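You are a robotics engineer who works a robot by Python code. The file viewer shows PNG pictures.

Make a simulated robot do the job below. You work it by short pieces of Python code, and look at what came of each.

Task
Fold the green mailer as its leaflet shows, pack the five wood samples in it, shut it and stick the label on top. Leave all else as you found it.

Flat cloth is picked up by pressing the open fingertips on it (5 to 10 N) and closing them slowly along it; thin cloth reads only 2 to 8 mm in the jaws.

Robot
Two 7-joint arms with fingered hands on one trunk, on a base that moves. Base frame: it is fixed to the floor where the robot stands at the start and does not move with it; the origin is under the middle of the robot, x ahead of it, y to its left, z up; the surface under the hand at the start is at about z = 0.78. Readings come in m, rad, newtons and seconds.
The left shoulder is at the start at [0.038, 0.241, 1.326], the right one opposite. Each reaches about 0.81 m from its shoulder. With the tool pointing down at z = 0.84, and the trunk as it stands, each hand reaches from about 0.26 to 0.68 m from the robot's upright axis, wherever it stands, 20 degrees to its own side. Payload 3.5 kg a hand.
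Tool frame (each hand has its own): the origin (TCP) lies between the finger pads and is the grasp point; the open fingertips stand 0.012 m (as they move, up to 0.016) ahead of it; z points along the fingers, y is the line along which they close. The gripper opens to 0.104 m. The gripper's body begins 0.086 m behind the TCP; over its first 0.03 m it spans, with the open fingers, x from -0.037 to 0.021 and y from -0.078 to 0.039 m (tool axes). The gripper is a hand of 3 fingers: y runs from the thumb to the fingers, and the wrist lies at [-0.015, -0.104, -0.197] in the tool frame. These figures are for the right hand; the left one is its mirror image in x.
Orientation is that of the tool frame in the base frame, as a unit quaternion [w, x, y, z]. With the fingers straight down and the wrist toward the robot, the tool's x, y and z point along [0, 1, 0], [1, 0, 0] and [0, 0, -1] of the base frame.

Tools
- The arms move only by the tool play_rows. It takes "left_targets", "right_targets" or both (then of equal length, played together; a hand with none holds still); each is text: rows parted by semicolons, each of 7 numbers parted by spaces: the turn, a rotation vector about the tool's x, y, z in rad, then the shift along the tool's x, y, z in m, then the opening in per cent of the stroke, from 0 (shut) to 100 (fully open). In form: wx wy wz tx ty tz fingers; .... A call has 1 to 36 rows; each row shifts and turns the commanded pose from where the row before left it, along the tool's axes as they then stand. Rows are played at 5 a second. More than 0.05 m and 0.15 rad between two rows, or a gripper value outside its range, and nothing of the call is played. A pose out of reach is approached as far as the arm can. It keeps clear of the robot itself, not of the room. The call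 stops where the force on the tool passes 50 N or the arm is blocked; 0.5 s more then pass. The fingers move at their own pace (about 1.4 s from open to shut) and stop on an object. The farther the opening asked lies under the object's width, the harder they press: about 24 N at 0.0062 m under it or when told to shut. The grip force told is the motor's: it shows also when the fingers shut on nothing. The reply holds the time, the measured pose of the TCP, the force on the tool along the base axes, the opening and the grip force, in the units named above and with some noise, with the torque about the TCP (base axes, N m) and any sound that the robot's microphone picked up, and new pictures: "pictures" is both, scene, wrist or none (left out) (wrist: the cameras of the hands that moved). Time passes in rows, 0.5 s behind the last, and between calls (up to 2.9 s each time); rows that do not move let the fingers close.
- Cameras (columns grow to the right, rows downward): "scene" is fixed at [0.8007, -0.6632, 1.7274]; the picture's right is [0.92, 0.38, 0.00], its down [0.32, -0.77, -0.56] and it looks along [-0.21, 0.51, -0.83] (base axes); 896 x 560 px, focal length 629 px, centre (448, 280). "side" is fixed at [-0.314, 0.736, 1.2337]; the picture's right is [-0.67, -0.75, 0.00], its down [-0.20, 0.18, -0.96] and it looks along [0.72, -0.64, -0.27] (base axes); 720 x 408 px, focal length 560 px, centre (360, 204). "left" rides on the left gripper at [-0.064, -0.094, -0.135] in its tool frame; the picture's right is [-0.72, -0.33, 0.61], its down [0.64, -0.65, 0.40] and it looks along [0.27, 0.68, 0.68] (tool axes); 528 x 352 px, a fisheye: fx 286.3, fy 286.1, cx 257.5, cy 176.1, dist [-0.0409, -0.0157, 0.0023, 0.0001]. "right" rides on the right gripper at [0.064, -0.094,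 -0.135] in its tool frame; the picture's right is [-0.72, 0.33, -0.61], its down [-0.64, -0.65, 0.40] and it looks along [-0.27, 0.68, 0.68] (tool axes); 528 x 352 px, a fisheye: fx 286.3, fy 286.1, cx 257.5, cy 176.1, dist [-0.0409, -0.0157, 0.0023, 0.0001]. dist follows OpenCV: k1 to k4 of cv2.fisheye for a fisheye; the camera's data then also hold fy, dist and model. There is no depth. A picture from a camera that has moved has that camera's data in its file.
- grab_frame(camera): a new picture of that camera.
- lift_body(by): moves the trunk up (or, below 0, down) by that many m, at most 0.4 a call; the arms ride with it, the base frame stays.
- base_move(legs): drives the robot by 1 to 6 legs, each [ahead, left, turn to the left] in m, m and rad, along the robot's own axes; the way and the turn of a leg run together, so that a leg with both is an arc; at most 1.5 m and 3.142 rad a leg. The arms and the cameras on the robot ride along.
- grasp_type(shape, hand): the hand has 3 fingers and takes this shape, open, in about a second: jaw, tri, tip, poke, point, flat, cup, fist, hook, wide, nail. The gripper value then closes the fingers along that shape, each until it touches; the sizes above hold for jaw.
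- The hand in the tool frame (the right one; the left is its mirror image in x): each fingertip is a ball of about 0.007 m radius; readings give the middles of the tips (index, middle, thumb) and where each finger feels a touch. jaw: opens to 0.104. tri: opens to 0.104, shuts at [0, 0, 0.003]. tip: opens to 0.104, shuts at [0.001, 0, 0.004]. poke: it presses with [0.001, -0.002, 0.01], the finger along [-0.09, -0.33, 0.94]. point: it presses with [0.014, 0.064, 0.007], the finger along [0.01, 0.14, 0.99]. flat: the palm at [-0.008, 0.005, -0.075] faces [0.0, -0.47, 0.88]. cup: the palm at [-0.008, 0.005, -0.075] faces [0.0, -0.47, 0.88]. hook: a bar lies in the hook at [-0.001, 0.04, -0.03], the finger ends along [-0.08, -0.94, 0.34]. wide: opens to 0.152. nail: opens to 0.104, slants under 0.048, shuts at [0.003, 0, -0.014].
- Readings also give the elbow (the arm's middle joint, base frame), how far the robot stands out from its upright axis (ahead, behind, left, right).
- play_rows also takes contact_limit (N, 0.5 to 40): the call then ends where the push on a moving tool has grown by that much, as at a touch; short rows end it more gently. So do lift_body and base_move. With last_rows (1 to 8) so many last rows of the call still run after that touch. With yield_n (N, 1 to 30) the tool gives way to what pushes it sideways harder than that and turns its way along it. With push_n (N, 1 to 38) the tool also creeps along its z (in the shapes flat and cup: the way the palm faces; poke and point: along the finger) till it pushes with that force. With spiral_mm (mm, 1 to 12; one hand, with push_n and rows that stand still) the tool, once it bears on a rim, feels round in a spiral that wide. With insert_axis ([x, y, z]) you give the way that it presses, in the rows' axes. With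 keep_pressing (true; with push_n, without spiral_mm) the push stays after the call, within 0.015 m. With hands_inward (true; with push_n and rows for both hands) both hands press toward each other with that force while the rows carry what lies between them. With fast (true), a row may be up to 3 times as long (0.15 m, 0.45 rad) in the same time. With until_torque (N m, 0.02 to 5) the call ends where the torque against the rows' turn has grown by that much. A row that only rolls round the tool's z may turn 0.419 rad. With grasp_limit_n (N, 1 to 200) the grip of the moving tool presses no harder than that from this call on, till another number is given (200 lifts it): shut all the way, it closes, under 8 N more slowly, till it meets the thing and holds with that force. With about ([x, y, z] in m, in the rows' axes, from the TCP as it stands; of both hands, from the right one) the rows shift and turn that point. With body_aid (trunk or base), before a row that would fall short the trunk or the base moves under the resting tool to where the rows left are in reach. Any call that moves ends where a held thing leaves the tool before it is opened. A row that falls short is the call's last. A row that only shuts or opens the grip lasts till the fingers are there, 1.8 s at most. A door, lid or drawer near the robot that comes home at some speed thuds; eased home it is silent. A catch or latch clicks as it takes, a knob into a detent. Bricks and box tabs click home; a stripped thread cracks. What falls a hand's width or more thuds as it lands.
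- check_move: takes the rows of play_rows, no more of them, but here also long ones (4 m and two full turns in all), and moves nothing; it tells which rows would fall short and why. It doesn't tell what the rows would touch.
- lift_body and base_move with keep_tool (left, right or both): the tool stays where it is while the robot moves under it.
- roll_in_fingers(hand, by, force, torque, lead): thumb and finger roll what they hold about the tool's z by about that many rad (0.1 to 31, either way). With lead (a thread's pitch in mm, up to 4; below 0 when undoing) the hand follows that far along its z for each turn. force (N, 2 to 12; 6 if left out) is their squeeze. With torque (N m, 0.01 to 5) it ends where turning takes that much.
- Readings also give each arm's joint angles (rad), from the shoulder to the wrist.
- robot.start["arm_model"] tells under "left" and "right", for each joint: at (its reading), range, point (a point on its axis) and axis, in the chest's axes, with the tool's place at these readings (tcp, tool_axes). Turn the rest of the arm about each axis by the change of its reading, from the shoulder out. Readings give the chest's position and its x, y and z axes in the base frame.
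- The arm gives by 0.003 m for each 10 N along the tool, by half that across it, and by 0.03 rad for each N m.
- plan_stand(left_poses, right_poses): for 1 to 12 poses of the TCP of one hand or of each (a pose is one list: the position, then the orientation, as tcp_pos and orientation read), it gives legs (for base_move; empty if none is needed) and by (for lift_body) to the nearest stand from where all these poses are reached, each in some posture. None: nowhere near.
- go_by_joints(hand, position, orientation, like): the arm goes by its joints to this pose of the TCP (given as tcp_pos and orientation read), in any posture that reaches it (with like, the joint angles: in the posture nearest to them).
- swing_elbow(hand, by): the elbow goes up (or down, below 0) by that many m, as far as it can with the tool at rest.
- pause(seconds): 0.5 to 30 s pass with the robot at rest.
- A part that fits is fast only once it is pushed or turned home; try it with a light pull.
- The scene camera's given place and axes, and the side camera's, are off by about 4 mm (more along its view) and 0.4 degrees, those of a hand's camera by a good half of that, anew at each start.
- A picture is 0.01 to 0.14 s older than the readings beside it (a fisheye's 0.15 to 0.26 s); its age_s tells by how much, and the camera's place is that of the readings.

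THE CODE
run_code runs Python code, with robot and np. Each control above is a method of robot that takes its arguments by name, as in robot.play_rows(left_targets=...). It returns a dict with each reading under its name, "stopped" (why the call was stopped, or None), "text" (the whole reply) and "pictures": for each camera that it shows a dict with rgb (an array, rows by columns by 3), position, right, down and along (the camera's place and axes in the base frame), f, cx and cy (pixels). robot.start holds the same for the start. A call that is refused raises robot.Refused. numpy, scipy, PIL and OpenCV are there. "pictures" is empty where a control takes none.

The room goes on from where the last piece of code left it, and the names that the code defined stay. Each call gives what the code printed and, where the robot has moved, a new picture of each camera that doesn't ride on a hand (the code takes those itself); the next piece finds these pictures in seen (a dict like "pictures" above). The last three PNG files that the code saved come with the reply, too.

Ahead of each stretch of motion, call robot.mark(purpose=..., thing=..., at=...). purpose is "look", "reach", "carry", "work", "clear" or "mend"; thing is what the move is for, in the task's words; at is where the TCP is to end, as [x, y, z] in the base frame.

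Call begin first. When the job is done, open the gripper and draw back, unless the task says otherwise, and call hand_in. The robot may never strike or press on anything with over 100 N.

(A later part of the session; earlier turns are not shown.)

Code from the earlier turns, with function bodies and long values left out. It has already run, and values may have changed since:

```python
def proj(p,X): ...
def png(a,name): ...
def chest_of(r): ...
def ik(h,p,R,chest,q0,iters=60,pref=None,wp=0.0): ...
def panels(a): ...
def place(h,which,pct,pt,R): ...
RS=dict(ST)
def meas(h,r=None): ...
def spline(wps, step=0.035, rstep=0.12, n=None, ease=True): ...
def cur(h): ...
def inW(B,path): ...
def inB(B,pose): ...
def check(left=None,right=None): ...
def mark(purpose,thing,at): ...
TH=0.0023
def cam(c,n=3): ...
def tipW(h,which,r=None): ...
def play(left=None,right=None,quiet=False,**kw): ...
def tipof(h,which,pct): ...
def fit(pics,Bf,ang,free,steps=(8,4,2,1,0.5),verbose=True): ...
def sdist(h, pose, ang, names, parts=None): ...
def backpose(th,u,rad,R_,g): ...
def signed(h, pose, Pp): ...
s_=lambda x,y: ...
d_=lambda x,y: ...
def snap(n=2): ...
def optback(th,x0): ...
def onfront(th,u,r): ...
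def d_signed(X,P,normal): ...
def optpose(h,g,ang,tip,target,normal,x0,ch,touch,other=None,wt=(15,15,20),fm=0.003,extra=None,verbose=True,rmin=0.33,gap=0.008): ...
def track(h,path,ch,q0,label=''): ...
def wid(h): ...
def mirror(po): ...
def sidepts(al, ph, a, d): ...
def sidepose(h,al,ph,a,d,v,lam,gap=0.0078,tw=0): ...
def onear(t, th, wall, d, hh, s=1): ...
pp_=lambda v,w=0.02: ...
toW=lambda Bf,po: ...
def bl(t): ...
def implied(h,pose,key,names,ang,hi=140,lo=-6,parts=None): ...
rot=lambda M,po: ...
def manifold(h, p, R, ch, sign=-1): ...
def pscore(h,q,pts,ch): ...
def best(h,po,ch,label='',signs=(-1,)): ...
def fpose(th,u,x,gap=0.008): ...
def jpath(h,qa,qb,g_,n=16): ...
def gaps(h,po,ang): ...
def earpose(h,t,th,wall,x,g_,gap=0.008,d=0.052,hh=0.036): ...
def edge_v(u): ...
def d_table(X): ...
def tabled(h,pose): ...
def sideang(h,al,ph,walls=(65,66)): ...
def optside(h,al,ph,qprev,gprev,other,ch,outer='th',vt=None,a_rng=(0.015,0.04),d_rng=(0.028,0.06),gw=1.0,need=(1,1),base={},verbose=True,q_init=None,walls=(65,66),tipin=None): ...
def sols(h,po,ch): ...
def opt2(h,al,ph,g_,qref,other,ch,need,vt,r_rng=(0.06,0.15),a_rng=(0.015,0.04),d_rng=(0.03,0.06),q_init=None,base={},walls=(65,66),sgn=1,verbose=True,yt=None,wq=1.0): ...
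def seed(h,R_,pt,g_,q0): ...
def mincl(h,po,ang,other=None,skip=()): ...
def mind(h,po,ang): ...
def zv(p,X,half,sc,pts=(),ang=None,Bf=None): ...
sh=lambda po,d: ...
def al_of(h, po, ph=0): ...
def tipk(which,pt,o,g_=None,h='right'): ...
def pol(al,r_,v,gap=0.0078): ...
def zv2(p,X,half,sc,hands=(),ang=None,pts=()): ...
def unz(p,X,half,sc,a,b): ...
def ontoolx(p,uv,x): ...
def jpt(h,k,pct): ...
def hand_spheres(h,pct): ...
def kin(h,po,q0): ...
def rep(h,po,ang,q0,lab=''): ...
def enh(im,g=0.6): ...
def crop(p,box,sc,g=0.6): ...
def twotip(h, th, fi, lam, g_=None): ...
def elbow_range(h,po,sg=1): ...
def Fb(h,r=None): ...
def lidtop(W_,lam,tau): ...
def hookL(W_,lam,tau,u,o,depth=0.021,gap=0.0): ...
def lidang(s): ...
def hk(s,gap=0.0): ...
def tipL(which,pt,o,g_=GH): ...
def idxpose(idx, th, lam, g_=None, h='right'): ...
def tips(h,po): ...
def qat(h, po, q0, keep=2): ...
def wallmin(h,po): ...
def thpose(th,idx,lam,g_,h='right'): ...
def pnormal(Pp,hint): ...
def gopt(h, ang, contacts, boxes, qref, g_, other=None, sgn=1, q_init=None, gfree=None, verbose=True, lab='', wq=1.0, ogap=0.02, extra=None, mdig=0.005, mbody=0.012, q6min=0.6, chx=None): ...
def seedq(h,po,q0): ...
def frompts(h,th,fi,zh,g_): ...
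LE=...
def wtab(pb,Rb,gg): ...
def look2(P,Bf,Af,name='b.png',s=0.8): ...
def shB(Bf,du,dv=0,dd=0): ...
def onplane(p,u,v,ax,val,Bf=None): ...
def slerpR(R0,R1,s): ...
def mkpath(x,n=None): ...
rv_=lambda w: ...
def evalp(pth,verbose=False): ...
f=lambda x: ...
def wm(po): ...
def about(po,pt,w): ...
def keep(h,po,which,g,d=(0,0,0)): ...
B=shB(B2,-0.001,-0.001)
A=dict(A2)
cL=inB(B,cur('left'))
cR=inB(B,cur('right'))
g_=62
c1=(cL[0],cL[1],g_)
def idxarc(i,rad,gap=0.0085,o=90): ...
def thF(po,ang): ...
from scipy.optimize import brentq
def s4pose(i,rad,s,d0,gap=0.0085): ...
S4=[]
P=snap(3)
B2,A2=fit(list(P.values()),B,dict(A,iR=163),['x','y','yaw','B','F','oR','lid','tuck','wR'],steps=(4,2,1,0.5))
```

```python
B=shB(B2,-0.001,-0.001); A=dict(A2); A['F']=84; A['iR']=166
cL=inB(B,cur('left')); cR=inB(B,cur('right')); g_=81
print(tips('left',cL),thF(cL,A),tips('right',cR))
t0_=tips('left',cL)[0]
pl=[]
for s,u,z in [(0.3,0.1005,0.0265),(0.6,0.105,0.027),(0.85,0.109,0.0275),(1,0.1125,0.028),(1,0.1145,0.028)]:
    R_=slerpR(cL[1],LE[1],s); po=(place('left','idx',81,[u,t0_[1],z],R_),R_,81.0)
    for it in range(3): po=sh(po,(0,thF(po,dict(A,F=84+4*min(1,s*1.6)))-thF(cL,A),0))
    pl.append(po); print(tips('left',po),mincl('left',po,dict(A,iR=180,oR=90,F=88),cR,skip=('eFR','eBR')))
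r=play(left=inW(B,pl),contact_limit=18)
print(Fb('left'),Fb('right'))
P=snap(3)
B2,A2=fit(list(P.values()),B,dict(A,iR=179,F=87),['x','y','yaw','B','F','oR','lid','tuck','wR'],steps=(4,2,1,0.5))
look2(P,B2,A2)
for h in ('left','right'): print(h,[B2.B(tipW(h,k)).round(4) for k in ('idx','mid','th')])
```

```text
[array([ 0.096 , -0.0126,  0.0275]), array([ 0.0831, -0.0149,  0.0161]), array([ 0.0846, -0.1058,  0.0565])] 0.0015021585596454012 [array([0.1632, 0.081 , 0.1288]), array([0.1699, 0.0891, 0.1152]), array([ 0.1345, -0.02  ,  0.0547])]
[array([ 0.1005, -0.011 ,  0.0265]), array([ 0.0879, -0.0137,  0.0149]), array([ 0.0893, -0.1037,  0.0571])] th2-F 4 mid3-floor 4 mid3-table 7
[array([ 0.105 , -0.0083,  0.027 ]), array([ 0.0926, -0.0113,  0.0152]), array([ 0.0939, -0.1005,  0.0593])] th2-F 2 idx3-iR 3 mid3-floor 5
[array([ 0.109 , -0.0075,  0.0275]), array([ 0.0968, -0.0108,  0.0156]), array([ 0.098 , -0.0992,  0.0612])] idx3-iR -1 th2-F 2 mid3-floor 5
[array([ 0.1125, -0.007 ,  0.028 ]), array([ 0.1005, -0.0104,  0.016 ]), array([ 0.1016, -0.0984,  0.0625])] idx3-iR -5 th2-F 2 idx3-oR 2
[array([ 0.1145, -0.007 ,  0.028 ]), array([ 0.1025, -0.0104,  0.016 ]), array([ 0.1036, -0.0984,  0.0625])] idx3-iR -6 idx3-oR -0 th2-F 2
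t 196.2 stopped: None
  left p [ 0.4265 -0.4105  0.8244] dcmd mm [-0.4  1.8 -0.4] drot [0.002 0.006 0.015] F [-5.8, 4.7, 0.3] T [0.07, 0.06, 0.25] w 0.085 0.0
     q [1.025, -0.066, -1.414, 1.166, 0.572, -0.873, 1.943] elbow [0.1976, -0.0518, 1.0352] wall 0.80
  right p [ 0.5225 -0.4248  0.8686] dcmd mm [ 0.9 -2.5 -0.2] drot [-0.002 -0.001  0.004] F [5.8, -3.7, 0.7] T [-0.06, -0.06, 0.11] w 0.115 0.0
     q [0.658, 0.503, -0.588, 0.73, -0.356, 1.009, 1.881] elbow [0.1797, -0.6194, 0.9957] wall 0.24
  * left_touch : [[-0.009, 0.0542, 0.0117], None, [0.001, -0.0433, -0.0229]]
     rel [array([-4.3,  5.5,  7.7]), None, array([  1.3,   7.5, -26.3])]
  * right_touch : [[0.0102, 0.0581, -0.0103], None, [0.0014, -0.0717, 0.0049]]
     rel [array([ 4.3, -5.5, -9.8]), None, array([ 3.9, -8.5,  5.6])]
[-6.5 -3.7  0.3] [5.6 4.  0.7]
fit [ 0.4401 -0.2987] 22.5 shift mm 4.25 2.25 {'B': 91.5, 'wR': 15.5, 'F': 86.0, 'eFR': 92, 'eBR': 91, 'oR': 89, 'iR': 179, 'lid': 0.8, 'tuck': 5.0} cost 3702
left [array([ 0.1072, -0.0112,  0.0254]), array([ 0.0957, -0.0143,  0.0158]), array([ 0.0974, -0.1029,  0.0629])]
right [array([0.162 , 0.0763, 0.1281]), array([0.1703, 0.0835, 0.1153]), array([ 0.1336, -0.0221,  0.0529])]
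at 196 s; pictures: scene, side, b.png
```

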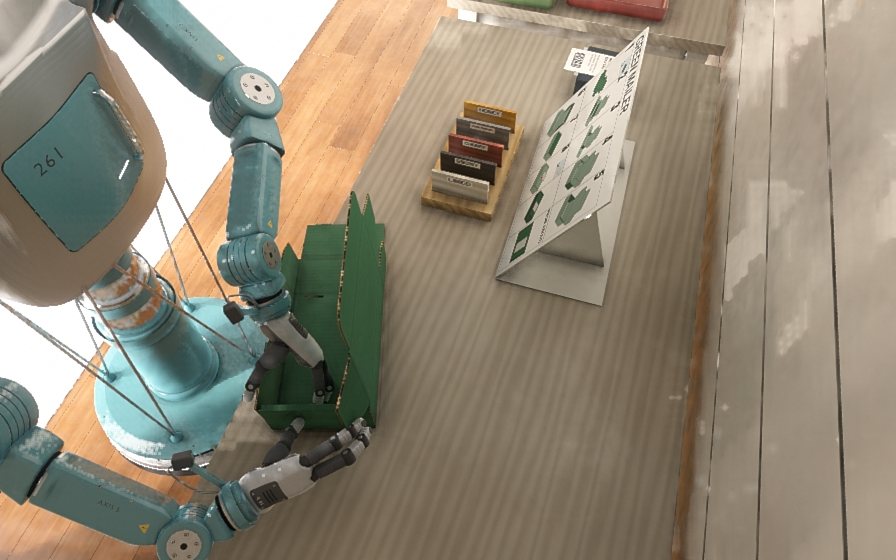

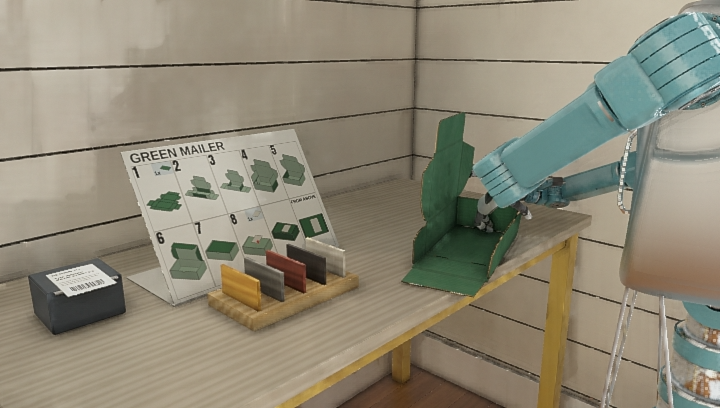

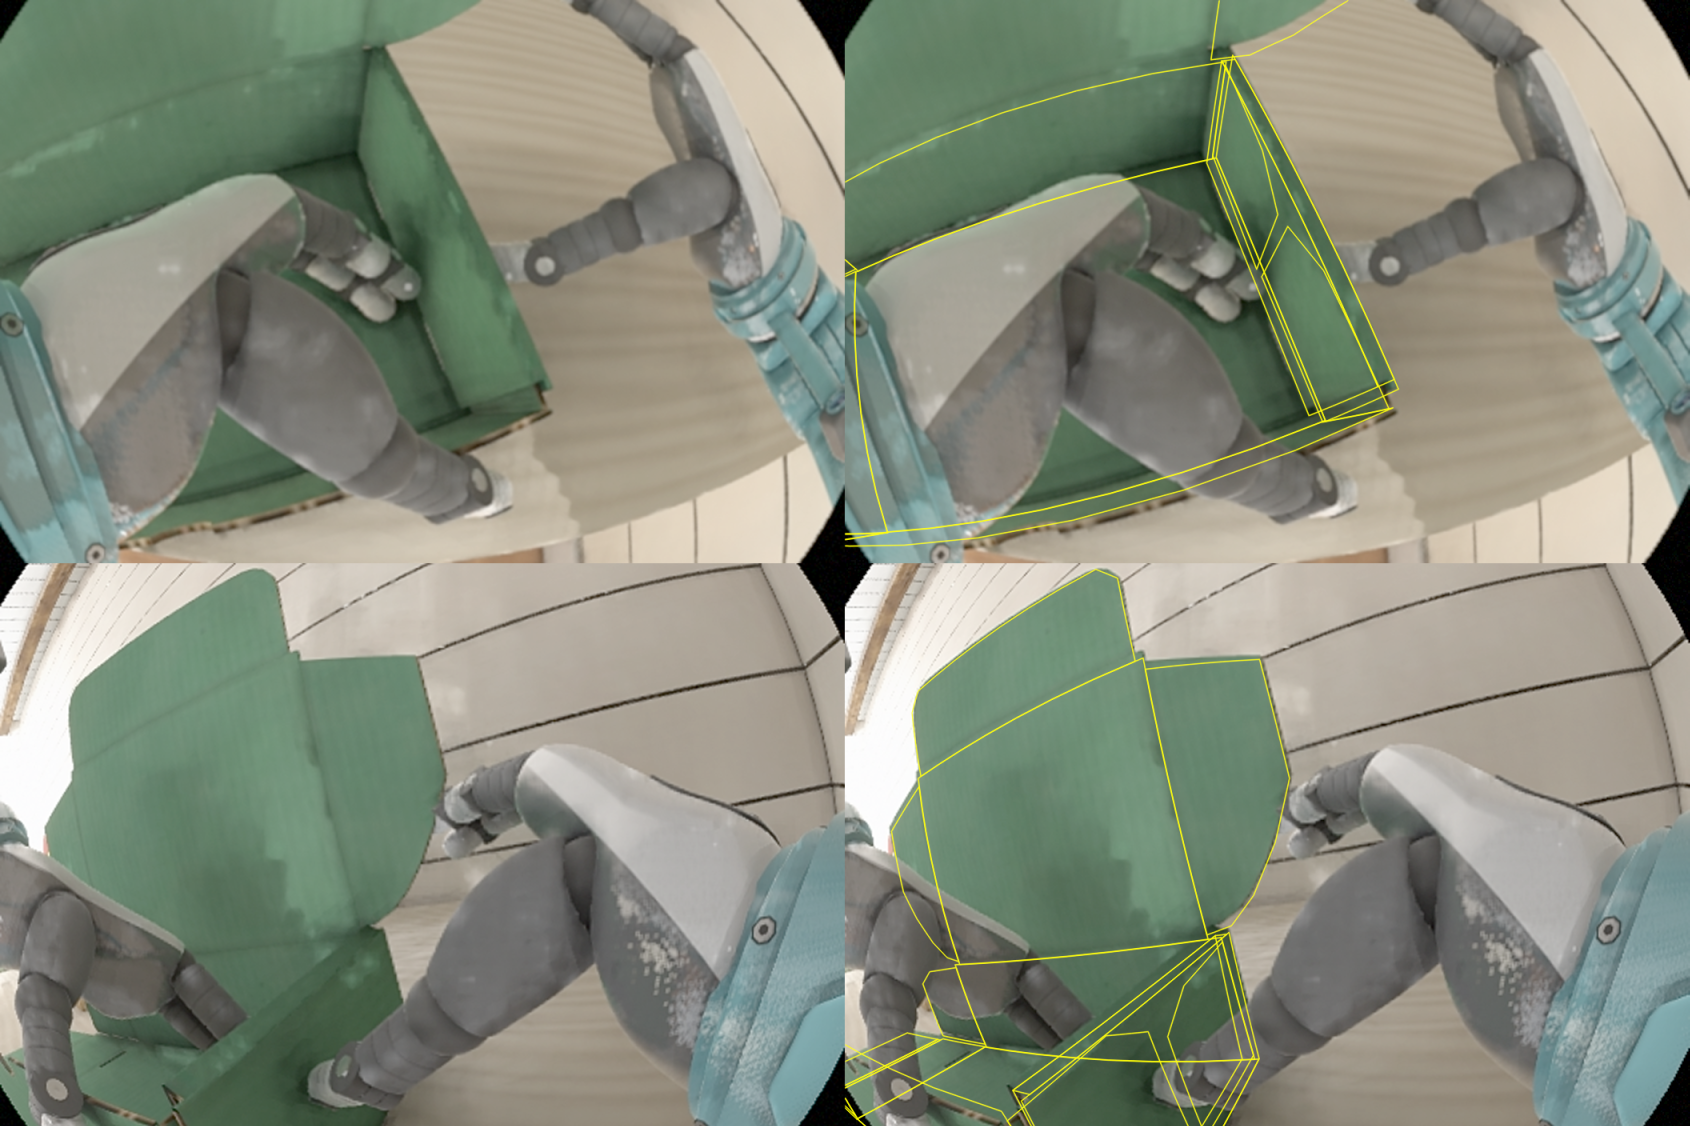

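```python
Pl=cam('left',6); Pr=cam('right',6); Ps=cam('scene',6); Pd=cam('side',6)
a=crop(Pl,(190,20,370,280),4,0.5); b=crop(Pr,(40,220,270,352),4,0.5)
u,v=proj(Ps,B2.W([0.12,0,0.04])).astype(int); c=crop(Ps,(u-76,v-40,u+77,v+45),6,0.5)
print(a.shape,b.shape,c.shape)
H=1040; im=np.zeros((H,720+920,3),np.uint8); im[:a.shape[0],:720]=a; im[:b.shape[0],720:720+b.shape[1]]=b; im[530:530+c.shape[0],720:720+c.shape[1]]=c
png(im,'a.png'); print(RS['text'][-900:])
```

```text
(1040, 720, 3) (528, 920, 3) (510, 918, 3)
66, 0.572, -0.873, 1.943]
left_elbow: [0.1976, -0.0518, 1.0352]
right_tcp_pos: [0.5225, -0.4248, 0.8686]
right_orientation: [-0.25, 0.412, 0.687, 0.544]
right_wrist_force: [5.8, -3.7, 0.7]
right_torque: [-0.06, -0.06, 0.11]
right_grip_width: 0.115
right_gripper_force: 0.0
right_shape: wide
right_fingertips: [[0.0059, 0.0636, -0.0005], [-0.011, 0.0645, -0.0005], [-0.0025, -0.0632, -0.0007]]
right_touch: [[0.0102, 0.0581, -0.0103], -, [0.0014, -0.0717, 0.0049]]
right_joint angles: [0.658, 0.503, -0.588, 0.73, -0.356, 1.009, 1.881]
right_elbow: [0.1797, -0.6194, 0.9957]
left joints allow a turn about the tool's z of: [1.571, -0.873]
trunk travel left (down, up): [-0.312, 0.442]
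robot x, y, heading: [-0.083, -0.2723, 0.103]
stands out: [0.659, 0.24, 0.297, 0.461]
chest position: [-0.0377, -0.2691, 1.2187]
chest axes: [[0.9877, 0.1024, -0.118], [-0.1031, 0.9947, 0.0], [0.1174, 0.0122, 0.993]]
at 196 s; pictures: a.png
```

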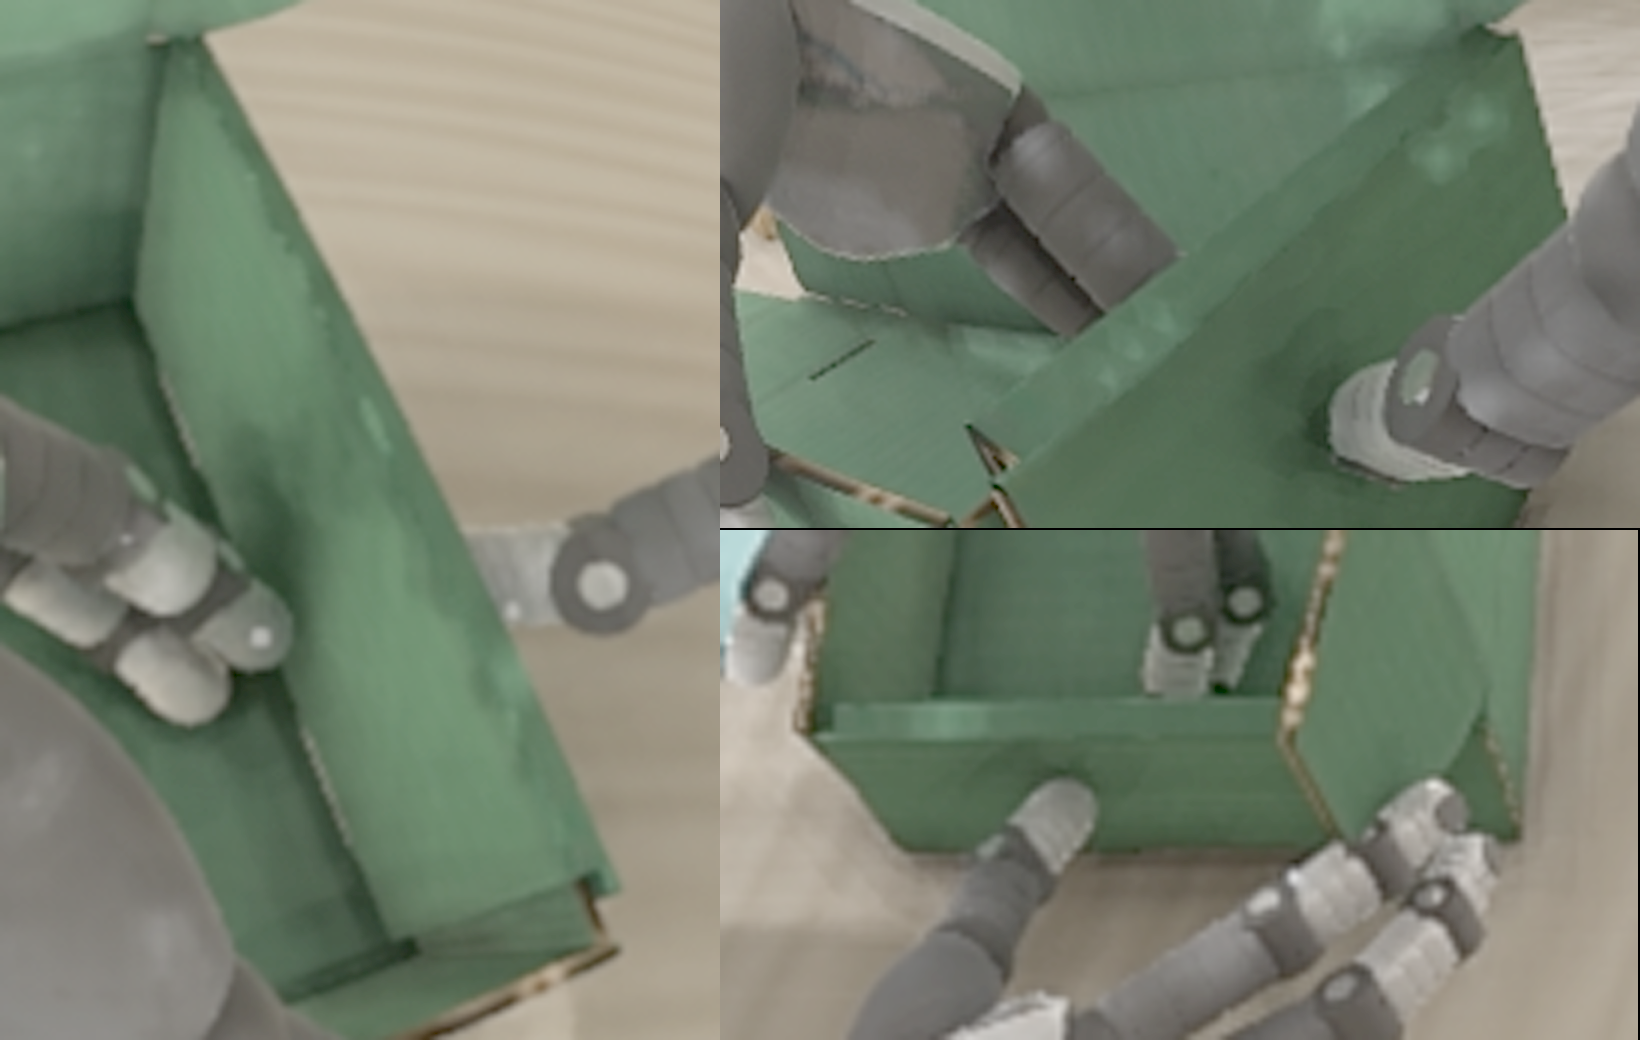

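```python
B=shB(B2,0.0,-0.001); A=dict(A2); A.update(F=85,B=90,tuck=-2,lid=3,iR=178,oR=89.5); ch=chest_of(RS)
cL=inB(B,cur('left')); cR=inB(B,cur('right')); mR=inB(B,meas('right'))+(76,)
print(tips('left',cL),tips('right',cR),tips('right',mR))
L2=sh(cL,(0.0,0.0,-0.009)); print(thF(cL,A),thF(L2,A),mincl('left',L2,A))
# right thumb onto the top fold
qR=np.array(RS['right_joint angles'])
for nm,(pt,w) in {'a':((0.124,-0.02,0.0895),(-22,0,0)),'b':((0.122,-0.01,0.090),(-25,-10,0)),'c':((0.122,-0.005,0.090),(-30,-20,0)),'d':((0.121,0.0,0.090),(-25,-25,-8))}.items():
    R_=rv_(np.radians(w))@cR[1]; po=(place('right','th',76,pt,R_),R_,76)
    q,e,pts=ik('right',*toW(B,po)[:2],ch,qR,40)
    print(nm,'z',R_[:,2].round(2),'y',R_[:,1].round(2),tips('right',po),mincl('right',po,A,L2),q.round(2),'e %.3f'%e,wm(po))
```

```text
[array([ 0.1101, -0.0102,  0.028 ]), array([ 0.098 , -0.0134,  0.016 ]), array([ 0.0975, -0.1013,  0.0625])] [array([0.1603, 0.077 , 0.1288]), array([0.1671, 0.0849, 0.1152]), array([ 0.1298, -0.0236,  0.0547])] [array([0.1626, 0.0769, 0.1287]), array([0.1695, 0.0849, 0.115 ]), array([ 0.1327, -0.0237,  0.0544])]
0.0006881129129369754 -0.004847464027239719 th2-F -5 idx3-iR -4 mid3-floor -3
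a z [-0.84  0.33 -0.43] y [0.26 0.94 0.2 ] [array([0.1545, 0.101 , 0.1206]), array([0.1613, 0.1033, 0.1049]), array([ 0.124 , -0.02  ,  0.0895])] th3-oR 3 th3-bR 3 idx1-wR 4 [ 0.77  0.72 -0.91  1.09 -0.5   0.59  2.46] e 0.000 0.172
b z [-0.76  0.27 -0.59] y [0.2  0.96 0.19] [array([0.1433, 0.1134, 0.119 ]), array([0.1526, 0.1152, 0.1046]), array([ 0.122, -0.01 ,  0.09 ])] idx1-wR 3 th3-bR 4 th3-iR 4 [ 0.92  0.77 -1.12  1.16 -0.64  0.48  2.59] e 0.000 0.172
c z [-0.66  0.19 -0.73] y [0.14 0.98 0.13] [array([0.1353, 0.1212, 0.1107]), array([0.1469, 0.122 , 0.0979]), array([ 0.122, -0.005,  0.09 ])] palm-wR -5 th3-bR 3 th3-iR 3 [ 1.16  0.79 -1.45  1.22 -0.8   0.37  2.83] e 0.000 0.175
d z [-0.54  0.33 -0.77] y [0.21 0.94 0.25] [array([0.1427, 0.1216, 0.1258]), array([0.1558, 0.1225, 0.1146]), array([0.121, 0.   , 0.09 ])] palm-wR -10 th3-bR 3 th3-iR 3 [ 1.32  0.85 -1.73  1.4  -0.65  0.03  2.74] e 0.000 0.312
at 196 s; pictures: none, as the robot has not moved
```

```python
mark('work','right inner wall of the mailer',B.W(sh(cL,(0,-0.002,-0.009))[0]))
r=play(left=inW(B,[sh(cL,np.array([0.0,-0.002,-0.009])*s) for s in (0.4,0.8,1)]))
print(Fb('left'),Fb('right'))
for h in ('left','right'): print(h,[B.B(tipW(h,k)).round(4) for k in ('idx','mid','th')])
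Ra=rv_(np.radians((-22,-3,0)))@cR[1]
thp=lambda pt,s:(place('right','th',76,pt,slerpR(cR[1],Ra,s)),slerpR(cR[1],Ra,s),76)
up=spline([cR,thp((0.137,-0.023,0.060),0.12),thp((0.138,-0.021,0.084),0.65),thp((0.130,-0.019,0.096),0.92),thp((0.1235,-0.018,0.0955),1)],step=0.012,rstep=0.1)
for po in up: print(tips('right',po)[2],mincl('right',po,dict(A,wR=10),inB(B,cur('left'))))
```

```text
t 197.3 stopped: None
  left p [ 0.4267 -0.4103  0.8206] dcmd mm [1.7 2.7 4.8] drot [0.003 0.001 0.016] F [-6.9, 7.6, 11.3] T [0.29, -0.04, 0.45] w 0.0835 0.0
     q [1.063, -0.065, -1.487, 1.157, 0.59, -0.838, 2.005] elbow [0.2047, -0.0483, 1.0445] wall 0.81
  right p [ 0.5224 -0.4252  0.8677] dcmd mm [ 0.8 -2.9 -1.1] drot [-0.006 -0.002  0.004] F [7.4, -5.5, -1.4] T [-0.1, -0.01, 0.19] w 0.1158 0.1
     q [0.661, 0.503, -0.59, 0.724, -0.358, 1.011, 1.881] elbow [0.1798, -0.6197, 0.9942] wall 0.24
  * left_touch : [[-0.0104, 0.053, 0.0111], [0.0157, 0.0491, 0.0122], [0.0, -0.0418, -0.0259]]
     rel [array([-3.8,  3.5,  7.6]), array([4.8, 0.7, 8.1]), array([  2. ,   9.3, -28.4])]
  * right_touch : [[0.01, 0.0584, -0.0105], None, [0.0035, -0.0723, 0.0051]]
     rel [array([  5.2,  -5.3, -10.7]), None, array([ 4.5, -7.7,  6.2])]
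[-9.7 -3.5 11.3] [ 7.9  4.7 -1.4]
left [array([ 0.1082, -0.0085,  0.0231]), array([ 0.0953, -0.0134,  0.0123]), array([ 0.098 , -0.1014,  0.0606])]
right [array([0.1621, 0.0779, 0.1263]), array([0.1705, 0.0842, 0.1144]), array([ 0.1333, -0.0232,  0.0525])]
[ 0.1366 -0.0231  0.059 ] idx2-wR -5 th3-oR 4 th3-eFR 9
[ 0.1374 -0.0227  0.0668] idx2-wR -3 th3-oR 4 th3-eFR 10
[ 0.1378 -0.0218  0.0776] idx2-wR 0 th3-oR 5 th3-bR 5
[ 0.1365 -0.0203  0.0887] idx2-wR 3 th3-oR 7 th3-bR 7
[ 0.1296 -0.0189  0.0961] idx1-wR 1 th3-oR 10 th3-bR 10
[ 0.1235 -0.018   0.0955] idx1-wR -2 th3-bR 9 th3-oR 9
at 197 s; pictures: scene, side
```

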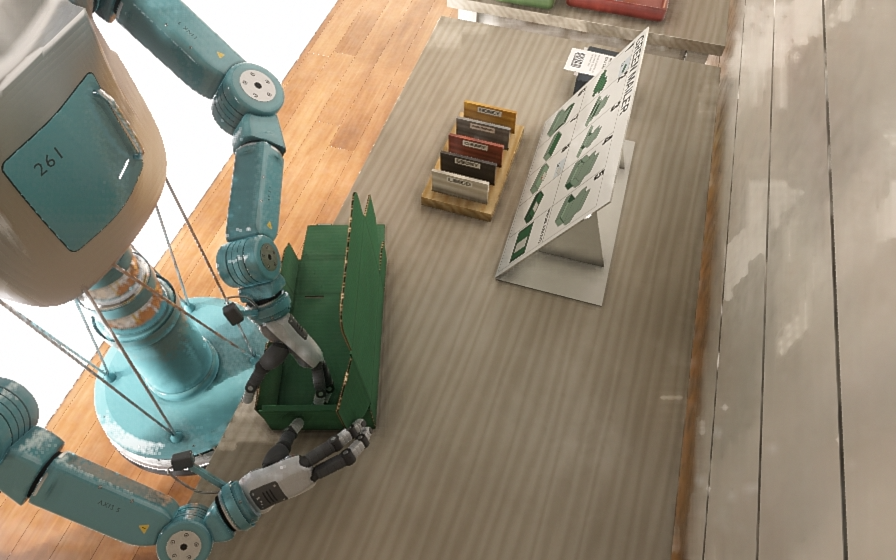

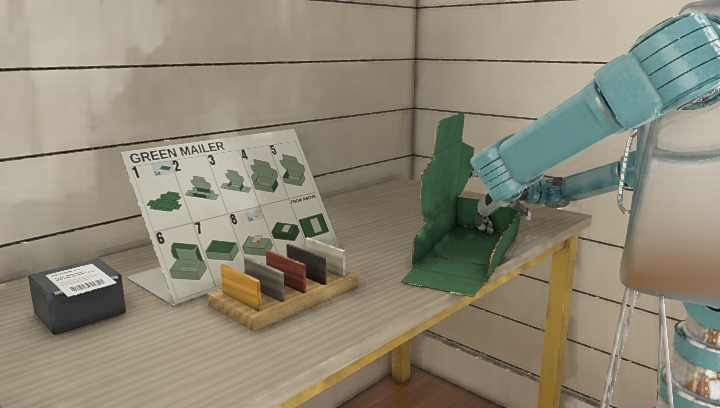

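```python
up=spline([cR,thp((0.140,-0.023,0.060),0.12),thp((0.141,-0.020,0.084),0.65),thp((0.133,-0.016,0.097),0.92),thp((0.1225,-0.014,0.096),1)],step=0.012,rstep=0.1)
for po in up: print(tips('right',po)[2],mincl('right',po,dict(A,wR=10),inB(B,cur('left'))))
mark('work','top fold of the right side wall',B.W(up[-1][0]))
r=play(right=inW(B,up))
print(Fb('left'),Fb('right'))
P=snap(3)
B2,A2=fit(list(P.values()),B,A,['x','y','yaw','B','F','oR','lid','tuck','wR'],steps=(2,1,0.5))
look2(P,B2,A2)
for h in ('left','right'): print(h,[B2.B(tipW(h,k)).round(4) for k in ('idx','mid','th')])
```

```text
[ 0.1385 -0.0233  0.0582] idx2-wR -3 th3-oR 6 th3-eFR 11
[ 0.1404 -0.0228  0.0657] idx2-wR -0 th3-oR 7 th3-eFR 13
[ 0.1408 -0.0212  0.0781] idx2-wR 3 th3-oR 8 th3-bR 8
[ 0.138  -0.0178  0.0916] idx2-wR 7 th3-oR 10 th3-bR 10
[ 0.1298 -0.0151  0.0974] idx1-wR 4 th3-oR 12 th3-bR 12
[ 0.1225 -0.014   0.096 ] idx1-wR -0 th3-bR 10 th3-oR 10
t 199.1 stopped: None
  left p [ 0.4259 -0.4126  0.8205] dcmd mm [0.9 0.4 4.7] drot [ 0.006 -0.007  0.008] F [-2.1, 2.1, 9.5] T [0.25, -0.13, 0.28] w 0.0862 2.2
     q [1.065, -0.07, -1.491, 1.15, 0.59, -0.833, 1.997] elbow [0.2043, -0.0538, 1.0435] wall 0.80
  right p [ 0.5363 -0.4094  0.889 ] dcmd mm [ 0.6 -2.2  0.3] drot [ 0.006  0.002 -0.006] F [0.2, -2.3, 0.8] T [0.1, 0.05, -0.07] w 0.1178 0.0
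     q [0.806, 0.742, -0.948, 1.127, -0.536, 0.553, 2.491] elbow [0.1875, -0.6746, 1.0428] wall 0.18
  * left_touch : [[-0.0097, 0.054, 0.011], [0.0155, 0.0515, 0.0116], [0.0004, -0.0411, -0.0287]]
     rel [array([-4.3,  5.5,  7. ]), array([4.1, 2.6, 7.8]), array([ -0.5,   8.9, -31.2])]
  * right_touch : [[0.0117, 0.0422, -0.046], None, None]
     rel [array([  5.7, -22.5, -45.5]), None, None]
[-2.7 -1.1  9.5] [ 2.2 -0.7  0.8]
fit [ 0.445  -0.2999] 22.2 shift mm 3.0 5.0 {'B': 89, 'wR': 14.5, 'F': 85, 'eFR': 92, 'eBR': 91, 'oR': 89.5, 'iR': 178, 'lid': 3.5, 'tuck': -4.5} cost 3420
left [array([ 0.1069, -0.0158,  0.0227]), array([ 0.094 , -0.0188,  0.0123]), array([ 0.0949, -0.1072,  0.0579])]
right [array([0.1489, 0.1039, 0.1285]), array([0.1576, 0.1047, 0.1139]), array([ 0.1218, -0.0198,  0.0959])]
at 199 s; pictures: scene, side, b.png
```

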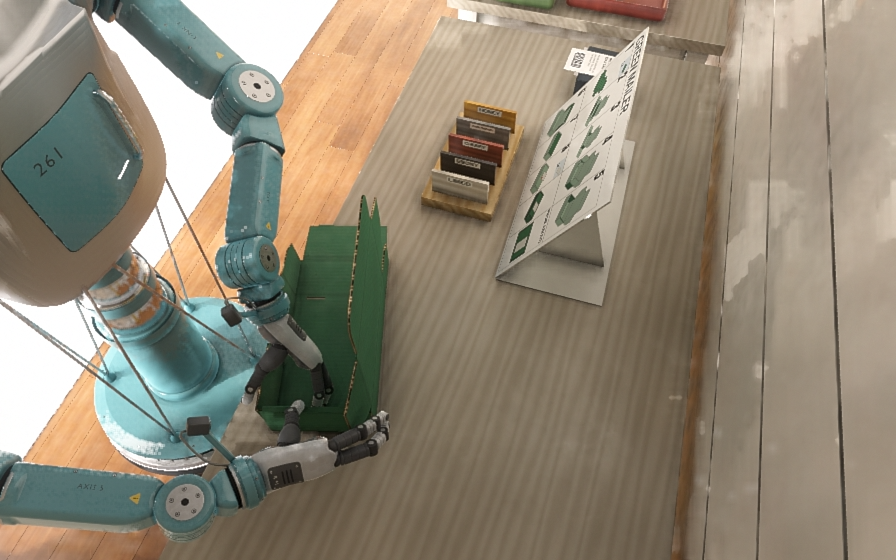

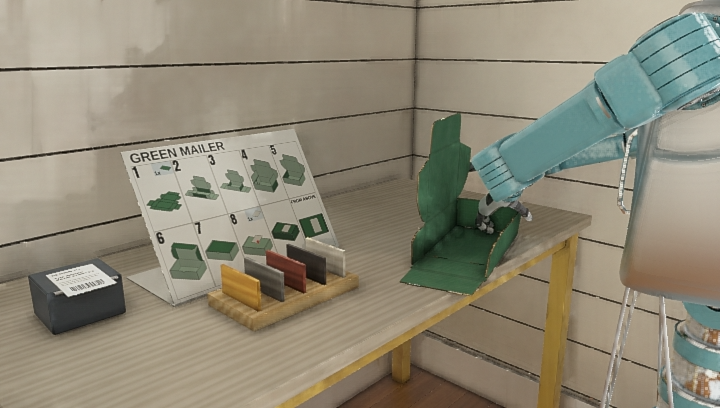

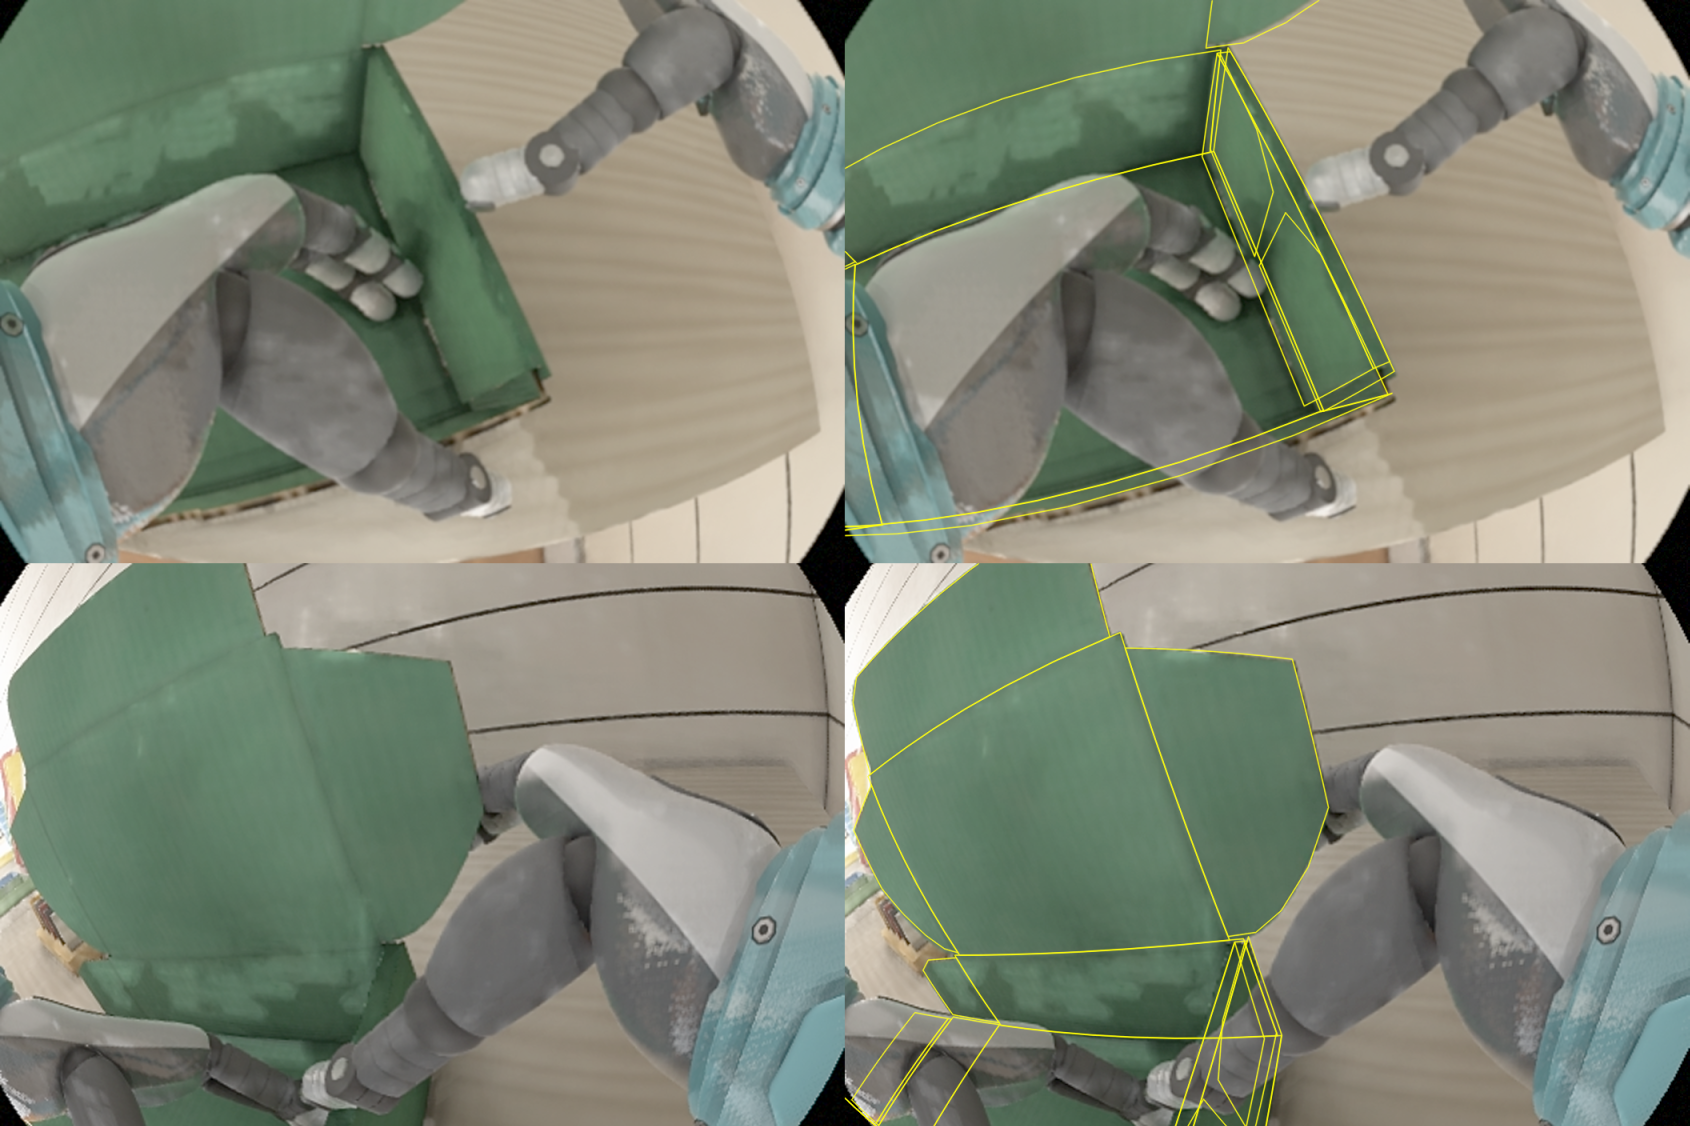

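```python
B=shB(B2,-0.001,-0.001); A=dict(A2)
cL=inB(B,cur('left')); cR=inB(B,cur('right')); t_=B.B(tipW('right','th')); print(t_)
pr=[sh(cR,(d0,0,dz)) for d0,dz in [(-0.0015,-0.005),(-0.002,-0.010),(-0.002,-0.0135),(-0.002,-0.016),(-0.002,-0.018),(-0.002,-0.018)]]
pl=[sh(cL,(d0,0,0)) for d0 in (0,0.0005,0.0015,0.0025,0.003,0.003)]
r=play(left=inW(B,pl),right=inW(B,pr))
print(Fb('left'),Fb('right'))
for h in ('left','right'): print(h,[B.B(tipW(h,k)).round(4) for k in ('idx','mid','th')])
def zoomL(box=(190,20,370,280)):
    Pl=cam('left',5); Pr=cam('right',5); Ps=cam('scene',5)
    a=crop(Pl,box,4,0.5); b=crop(Pr,(100,220,330,352),4,0.5)
    u,v=proj(Ps,B.W([0.12,0,0.04])).astype(int); c=crop(Ps,(u-76,v-40,u+77,v+45),6,0.5)
    im=np.zeros((1040,720+920,3),np.uint8); im[:a.shape[0],:a.shape[1]]=a; im[:b.shape[0],720:720+b.shape[1]]=b; im[530:530+c.shape[0],720:720+c.shape[1]]=c
    png(im,'a.png')
zoomL()
```

```text
[ 0.1228 -0.0188  0.0959]
t 200.8 stopped: None
  left p [ 0.4268 -0.4147  0.818 ] dcmd mm [0.6 1.1 2.2] drot [ 0.005 -0.005  0.007] F [-2.4, 2.6, 5.3] T [0.15, -0.03, 0.16] w 0.0831 0.7
     q [1.061, -0.082, -1.491, 1.131, 0.595, -0.826, 1.988] elbow [0.2033, -0.0551, 1.042] wall 0.80
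  right p [ 0.5345 -0.4046  0.8742] dcmd mm [-0.4  0.8  3.5] drot [ 0.004  0.013 -0.003] F [-0.1, 0.5, 7.9] T [0.0, 0.54, -0.08] w 0.1181 0.1
     q [0.799, 0.707, -0.946, 1.073, -0.532, 0.574, 2.463] elbow [0.1918, -0.6644, 1.0362] wall 0.19
  * left_touch : [[-0.0094, 0.0515, 0.0111], [0.0144, 0.0471, 0.0123], [0.0003, -0.0401, -0.0323]]
     rel [array([-3.8,  4.8,  7.2]), array([ 5.1, -1. ,  7.9]), array([  0.5,  12.2, -34.6])]
  * right_touch : [[0.015, 0.0422, -0.0508], None, [-0.0003, -0.0656, -0.0026]]
     rel [array([  9.2, -21.3, -49.4]), None, array([-4.2,  0.3, -1.5])]
[-3.3 -1.2  5.3] [-0.5  0.1  7.9]
left [array([ 0.1102, -0.0164,  0.0209]), array([ 0.0993, -0.0184,  0.0109]), array([ 0.0987, -0.108 ,  0.0572])]
right [array([0.1452, 0.1039, 0.113 ]), array([0.1533, 0.106 , 0.0984]), array([ 0.1148, -0.0187,  0.085 ])]
at 201 s; pictures: scene, side, a.png
```

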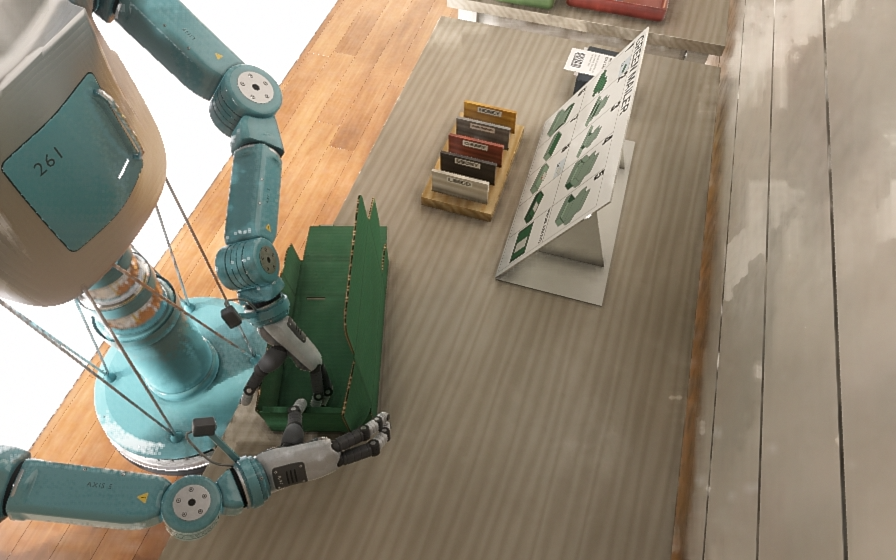

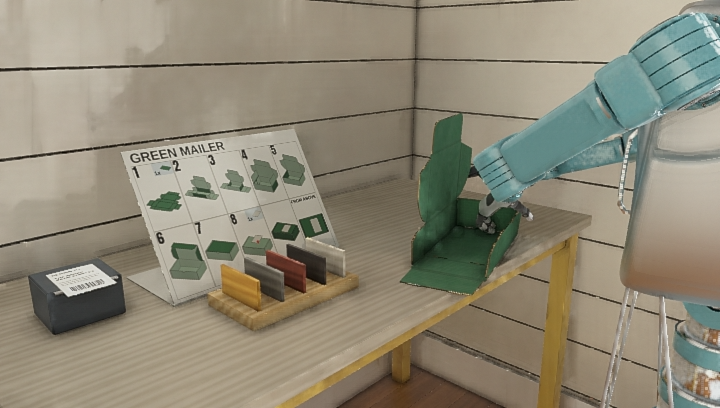

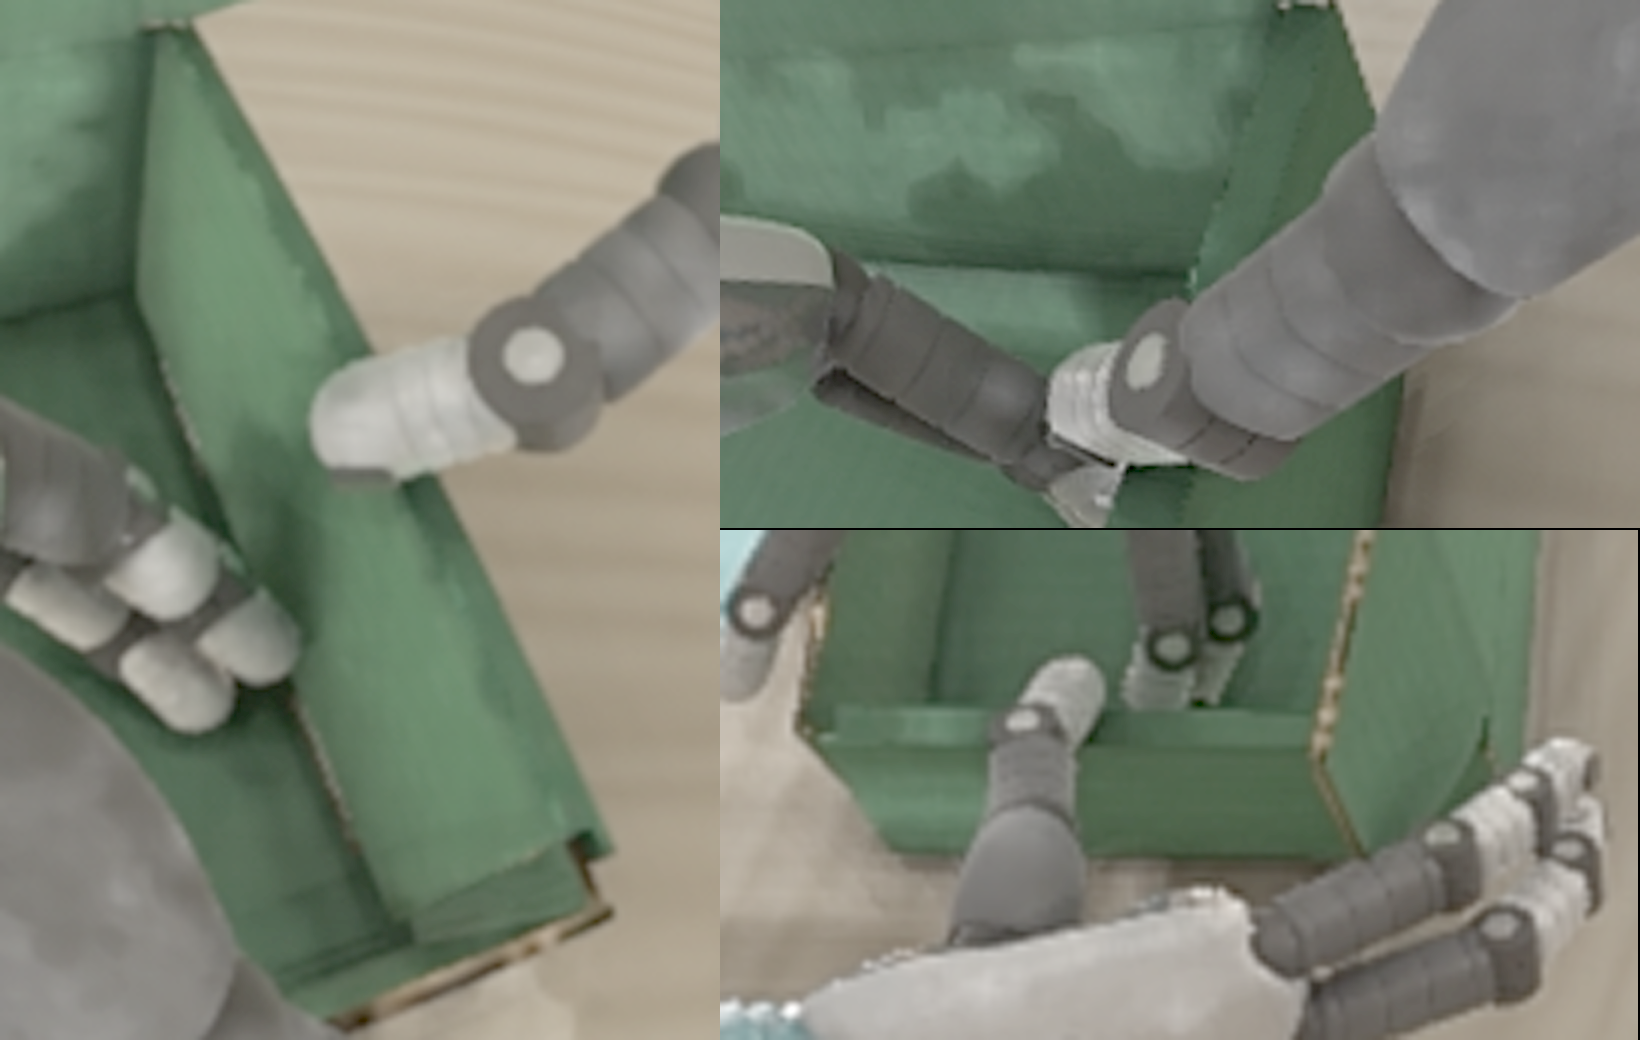

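```python
cL=inB(B,cur('left')); cR=inB(B,cur('right'))
pr=[sh(cR,(0,0,dz)) for dz in (-0.0005,-0.001,-0.002,-0.003,-0.004,-0.004)]
pl=[sh(cL,(d0,0,dz)) for d0,dz in ((0.0015,0.0005),(0.003,0.001),(0.004,0.001),(0.005,0.001),(0.005,0.001),(0.005,0.001))]
r=play(left=inW(B,pl),right=inW(B,pr))
print(Fb('left'),Fb('right'))
for h in ('left','right'): print(h,[B.B(tipW(h,k)).round(4) for k in ('idx','mid','th')])
zoomL()
```

```text
t 202.6 stopped: None
  left p [ 0.4279 -0.4193  0.8177] dcmd mm [-0.1  1.1  0.9] drot [ 0.006 -0.003  0.006] F [-2.7, 2.5, 3.8] T [0.13, -0.03, 0.23] w 0.0825 0.8
     q [1.063, -0.103, -1.487, 1.098, 0.6, -0.819, 1.979] elbow [0.2013, -0.0629, 1.0425] wall 0.79
  right p [ 0.5358 -0.4056  0.8729] dcmd mm [ 0.9 -0.2  6.2] drot [ 0.01   0.024 -0.008] F [0.6, 0.5, 13.0] T [-0.04, 0.95, -0.3] w 0.1178 0.1
     q [0.801, 0.703, -0.951, 1.07, -0.531, 0.569, 2.473] elbow [0.1937, -0.6676, 1.038] wall 0.19
  * left_touch : [[-0.0081, 0.0531, 0.0115], [0.0145, 0.0477, 0.0106], [0.0002, -0.0407, -0.0321]]
     rel [array([-3.8,  5.3,  7.7]), array([4.9, 0.2, 7.1]), array([  1. ,   9.9, -35.5])]
  * right_touch : [[0.0151, 0.04, -0.0507], None, [-0.0046, -0.0655, -0.0073]]
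     rel [array([  9.2, -22.8, -51.2]), None, array([-5.7, -0.8, -5.1])]
[-3.3 -1.6  3.8] [-0.2  0.7 13. ]
left [array([ 0.1139, -0.0164,  0.0194]), array([ 0.1031, -0.0194,  0.0112]), array([ 0.1046, -0.1074,  0.0559])]
right [array([0.1453, 0.1047, 0.1102]), array([0.1551, 0.1067, 0.0964]), array([ 0.1184, -0.017 ,  0.0827])]
at 203 s; pictures: scene, side, a.png
```

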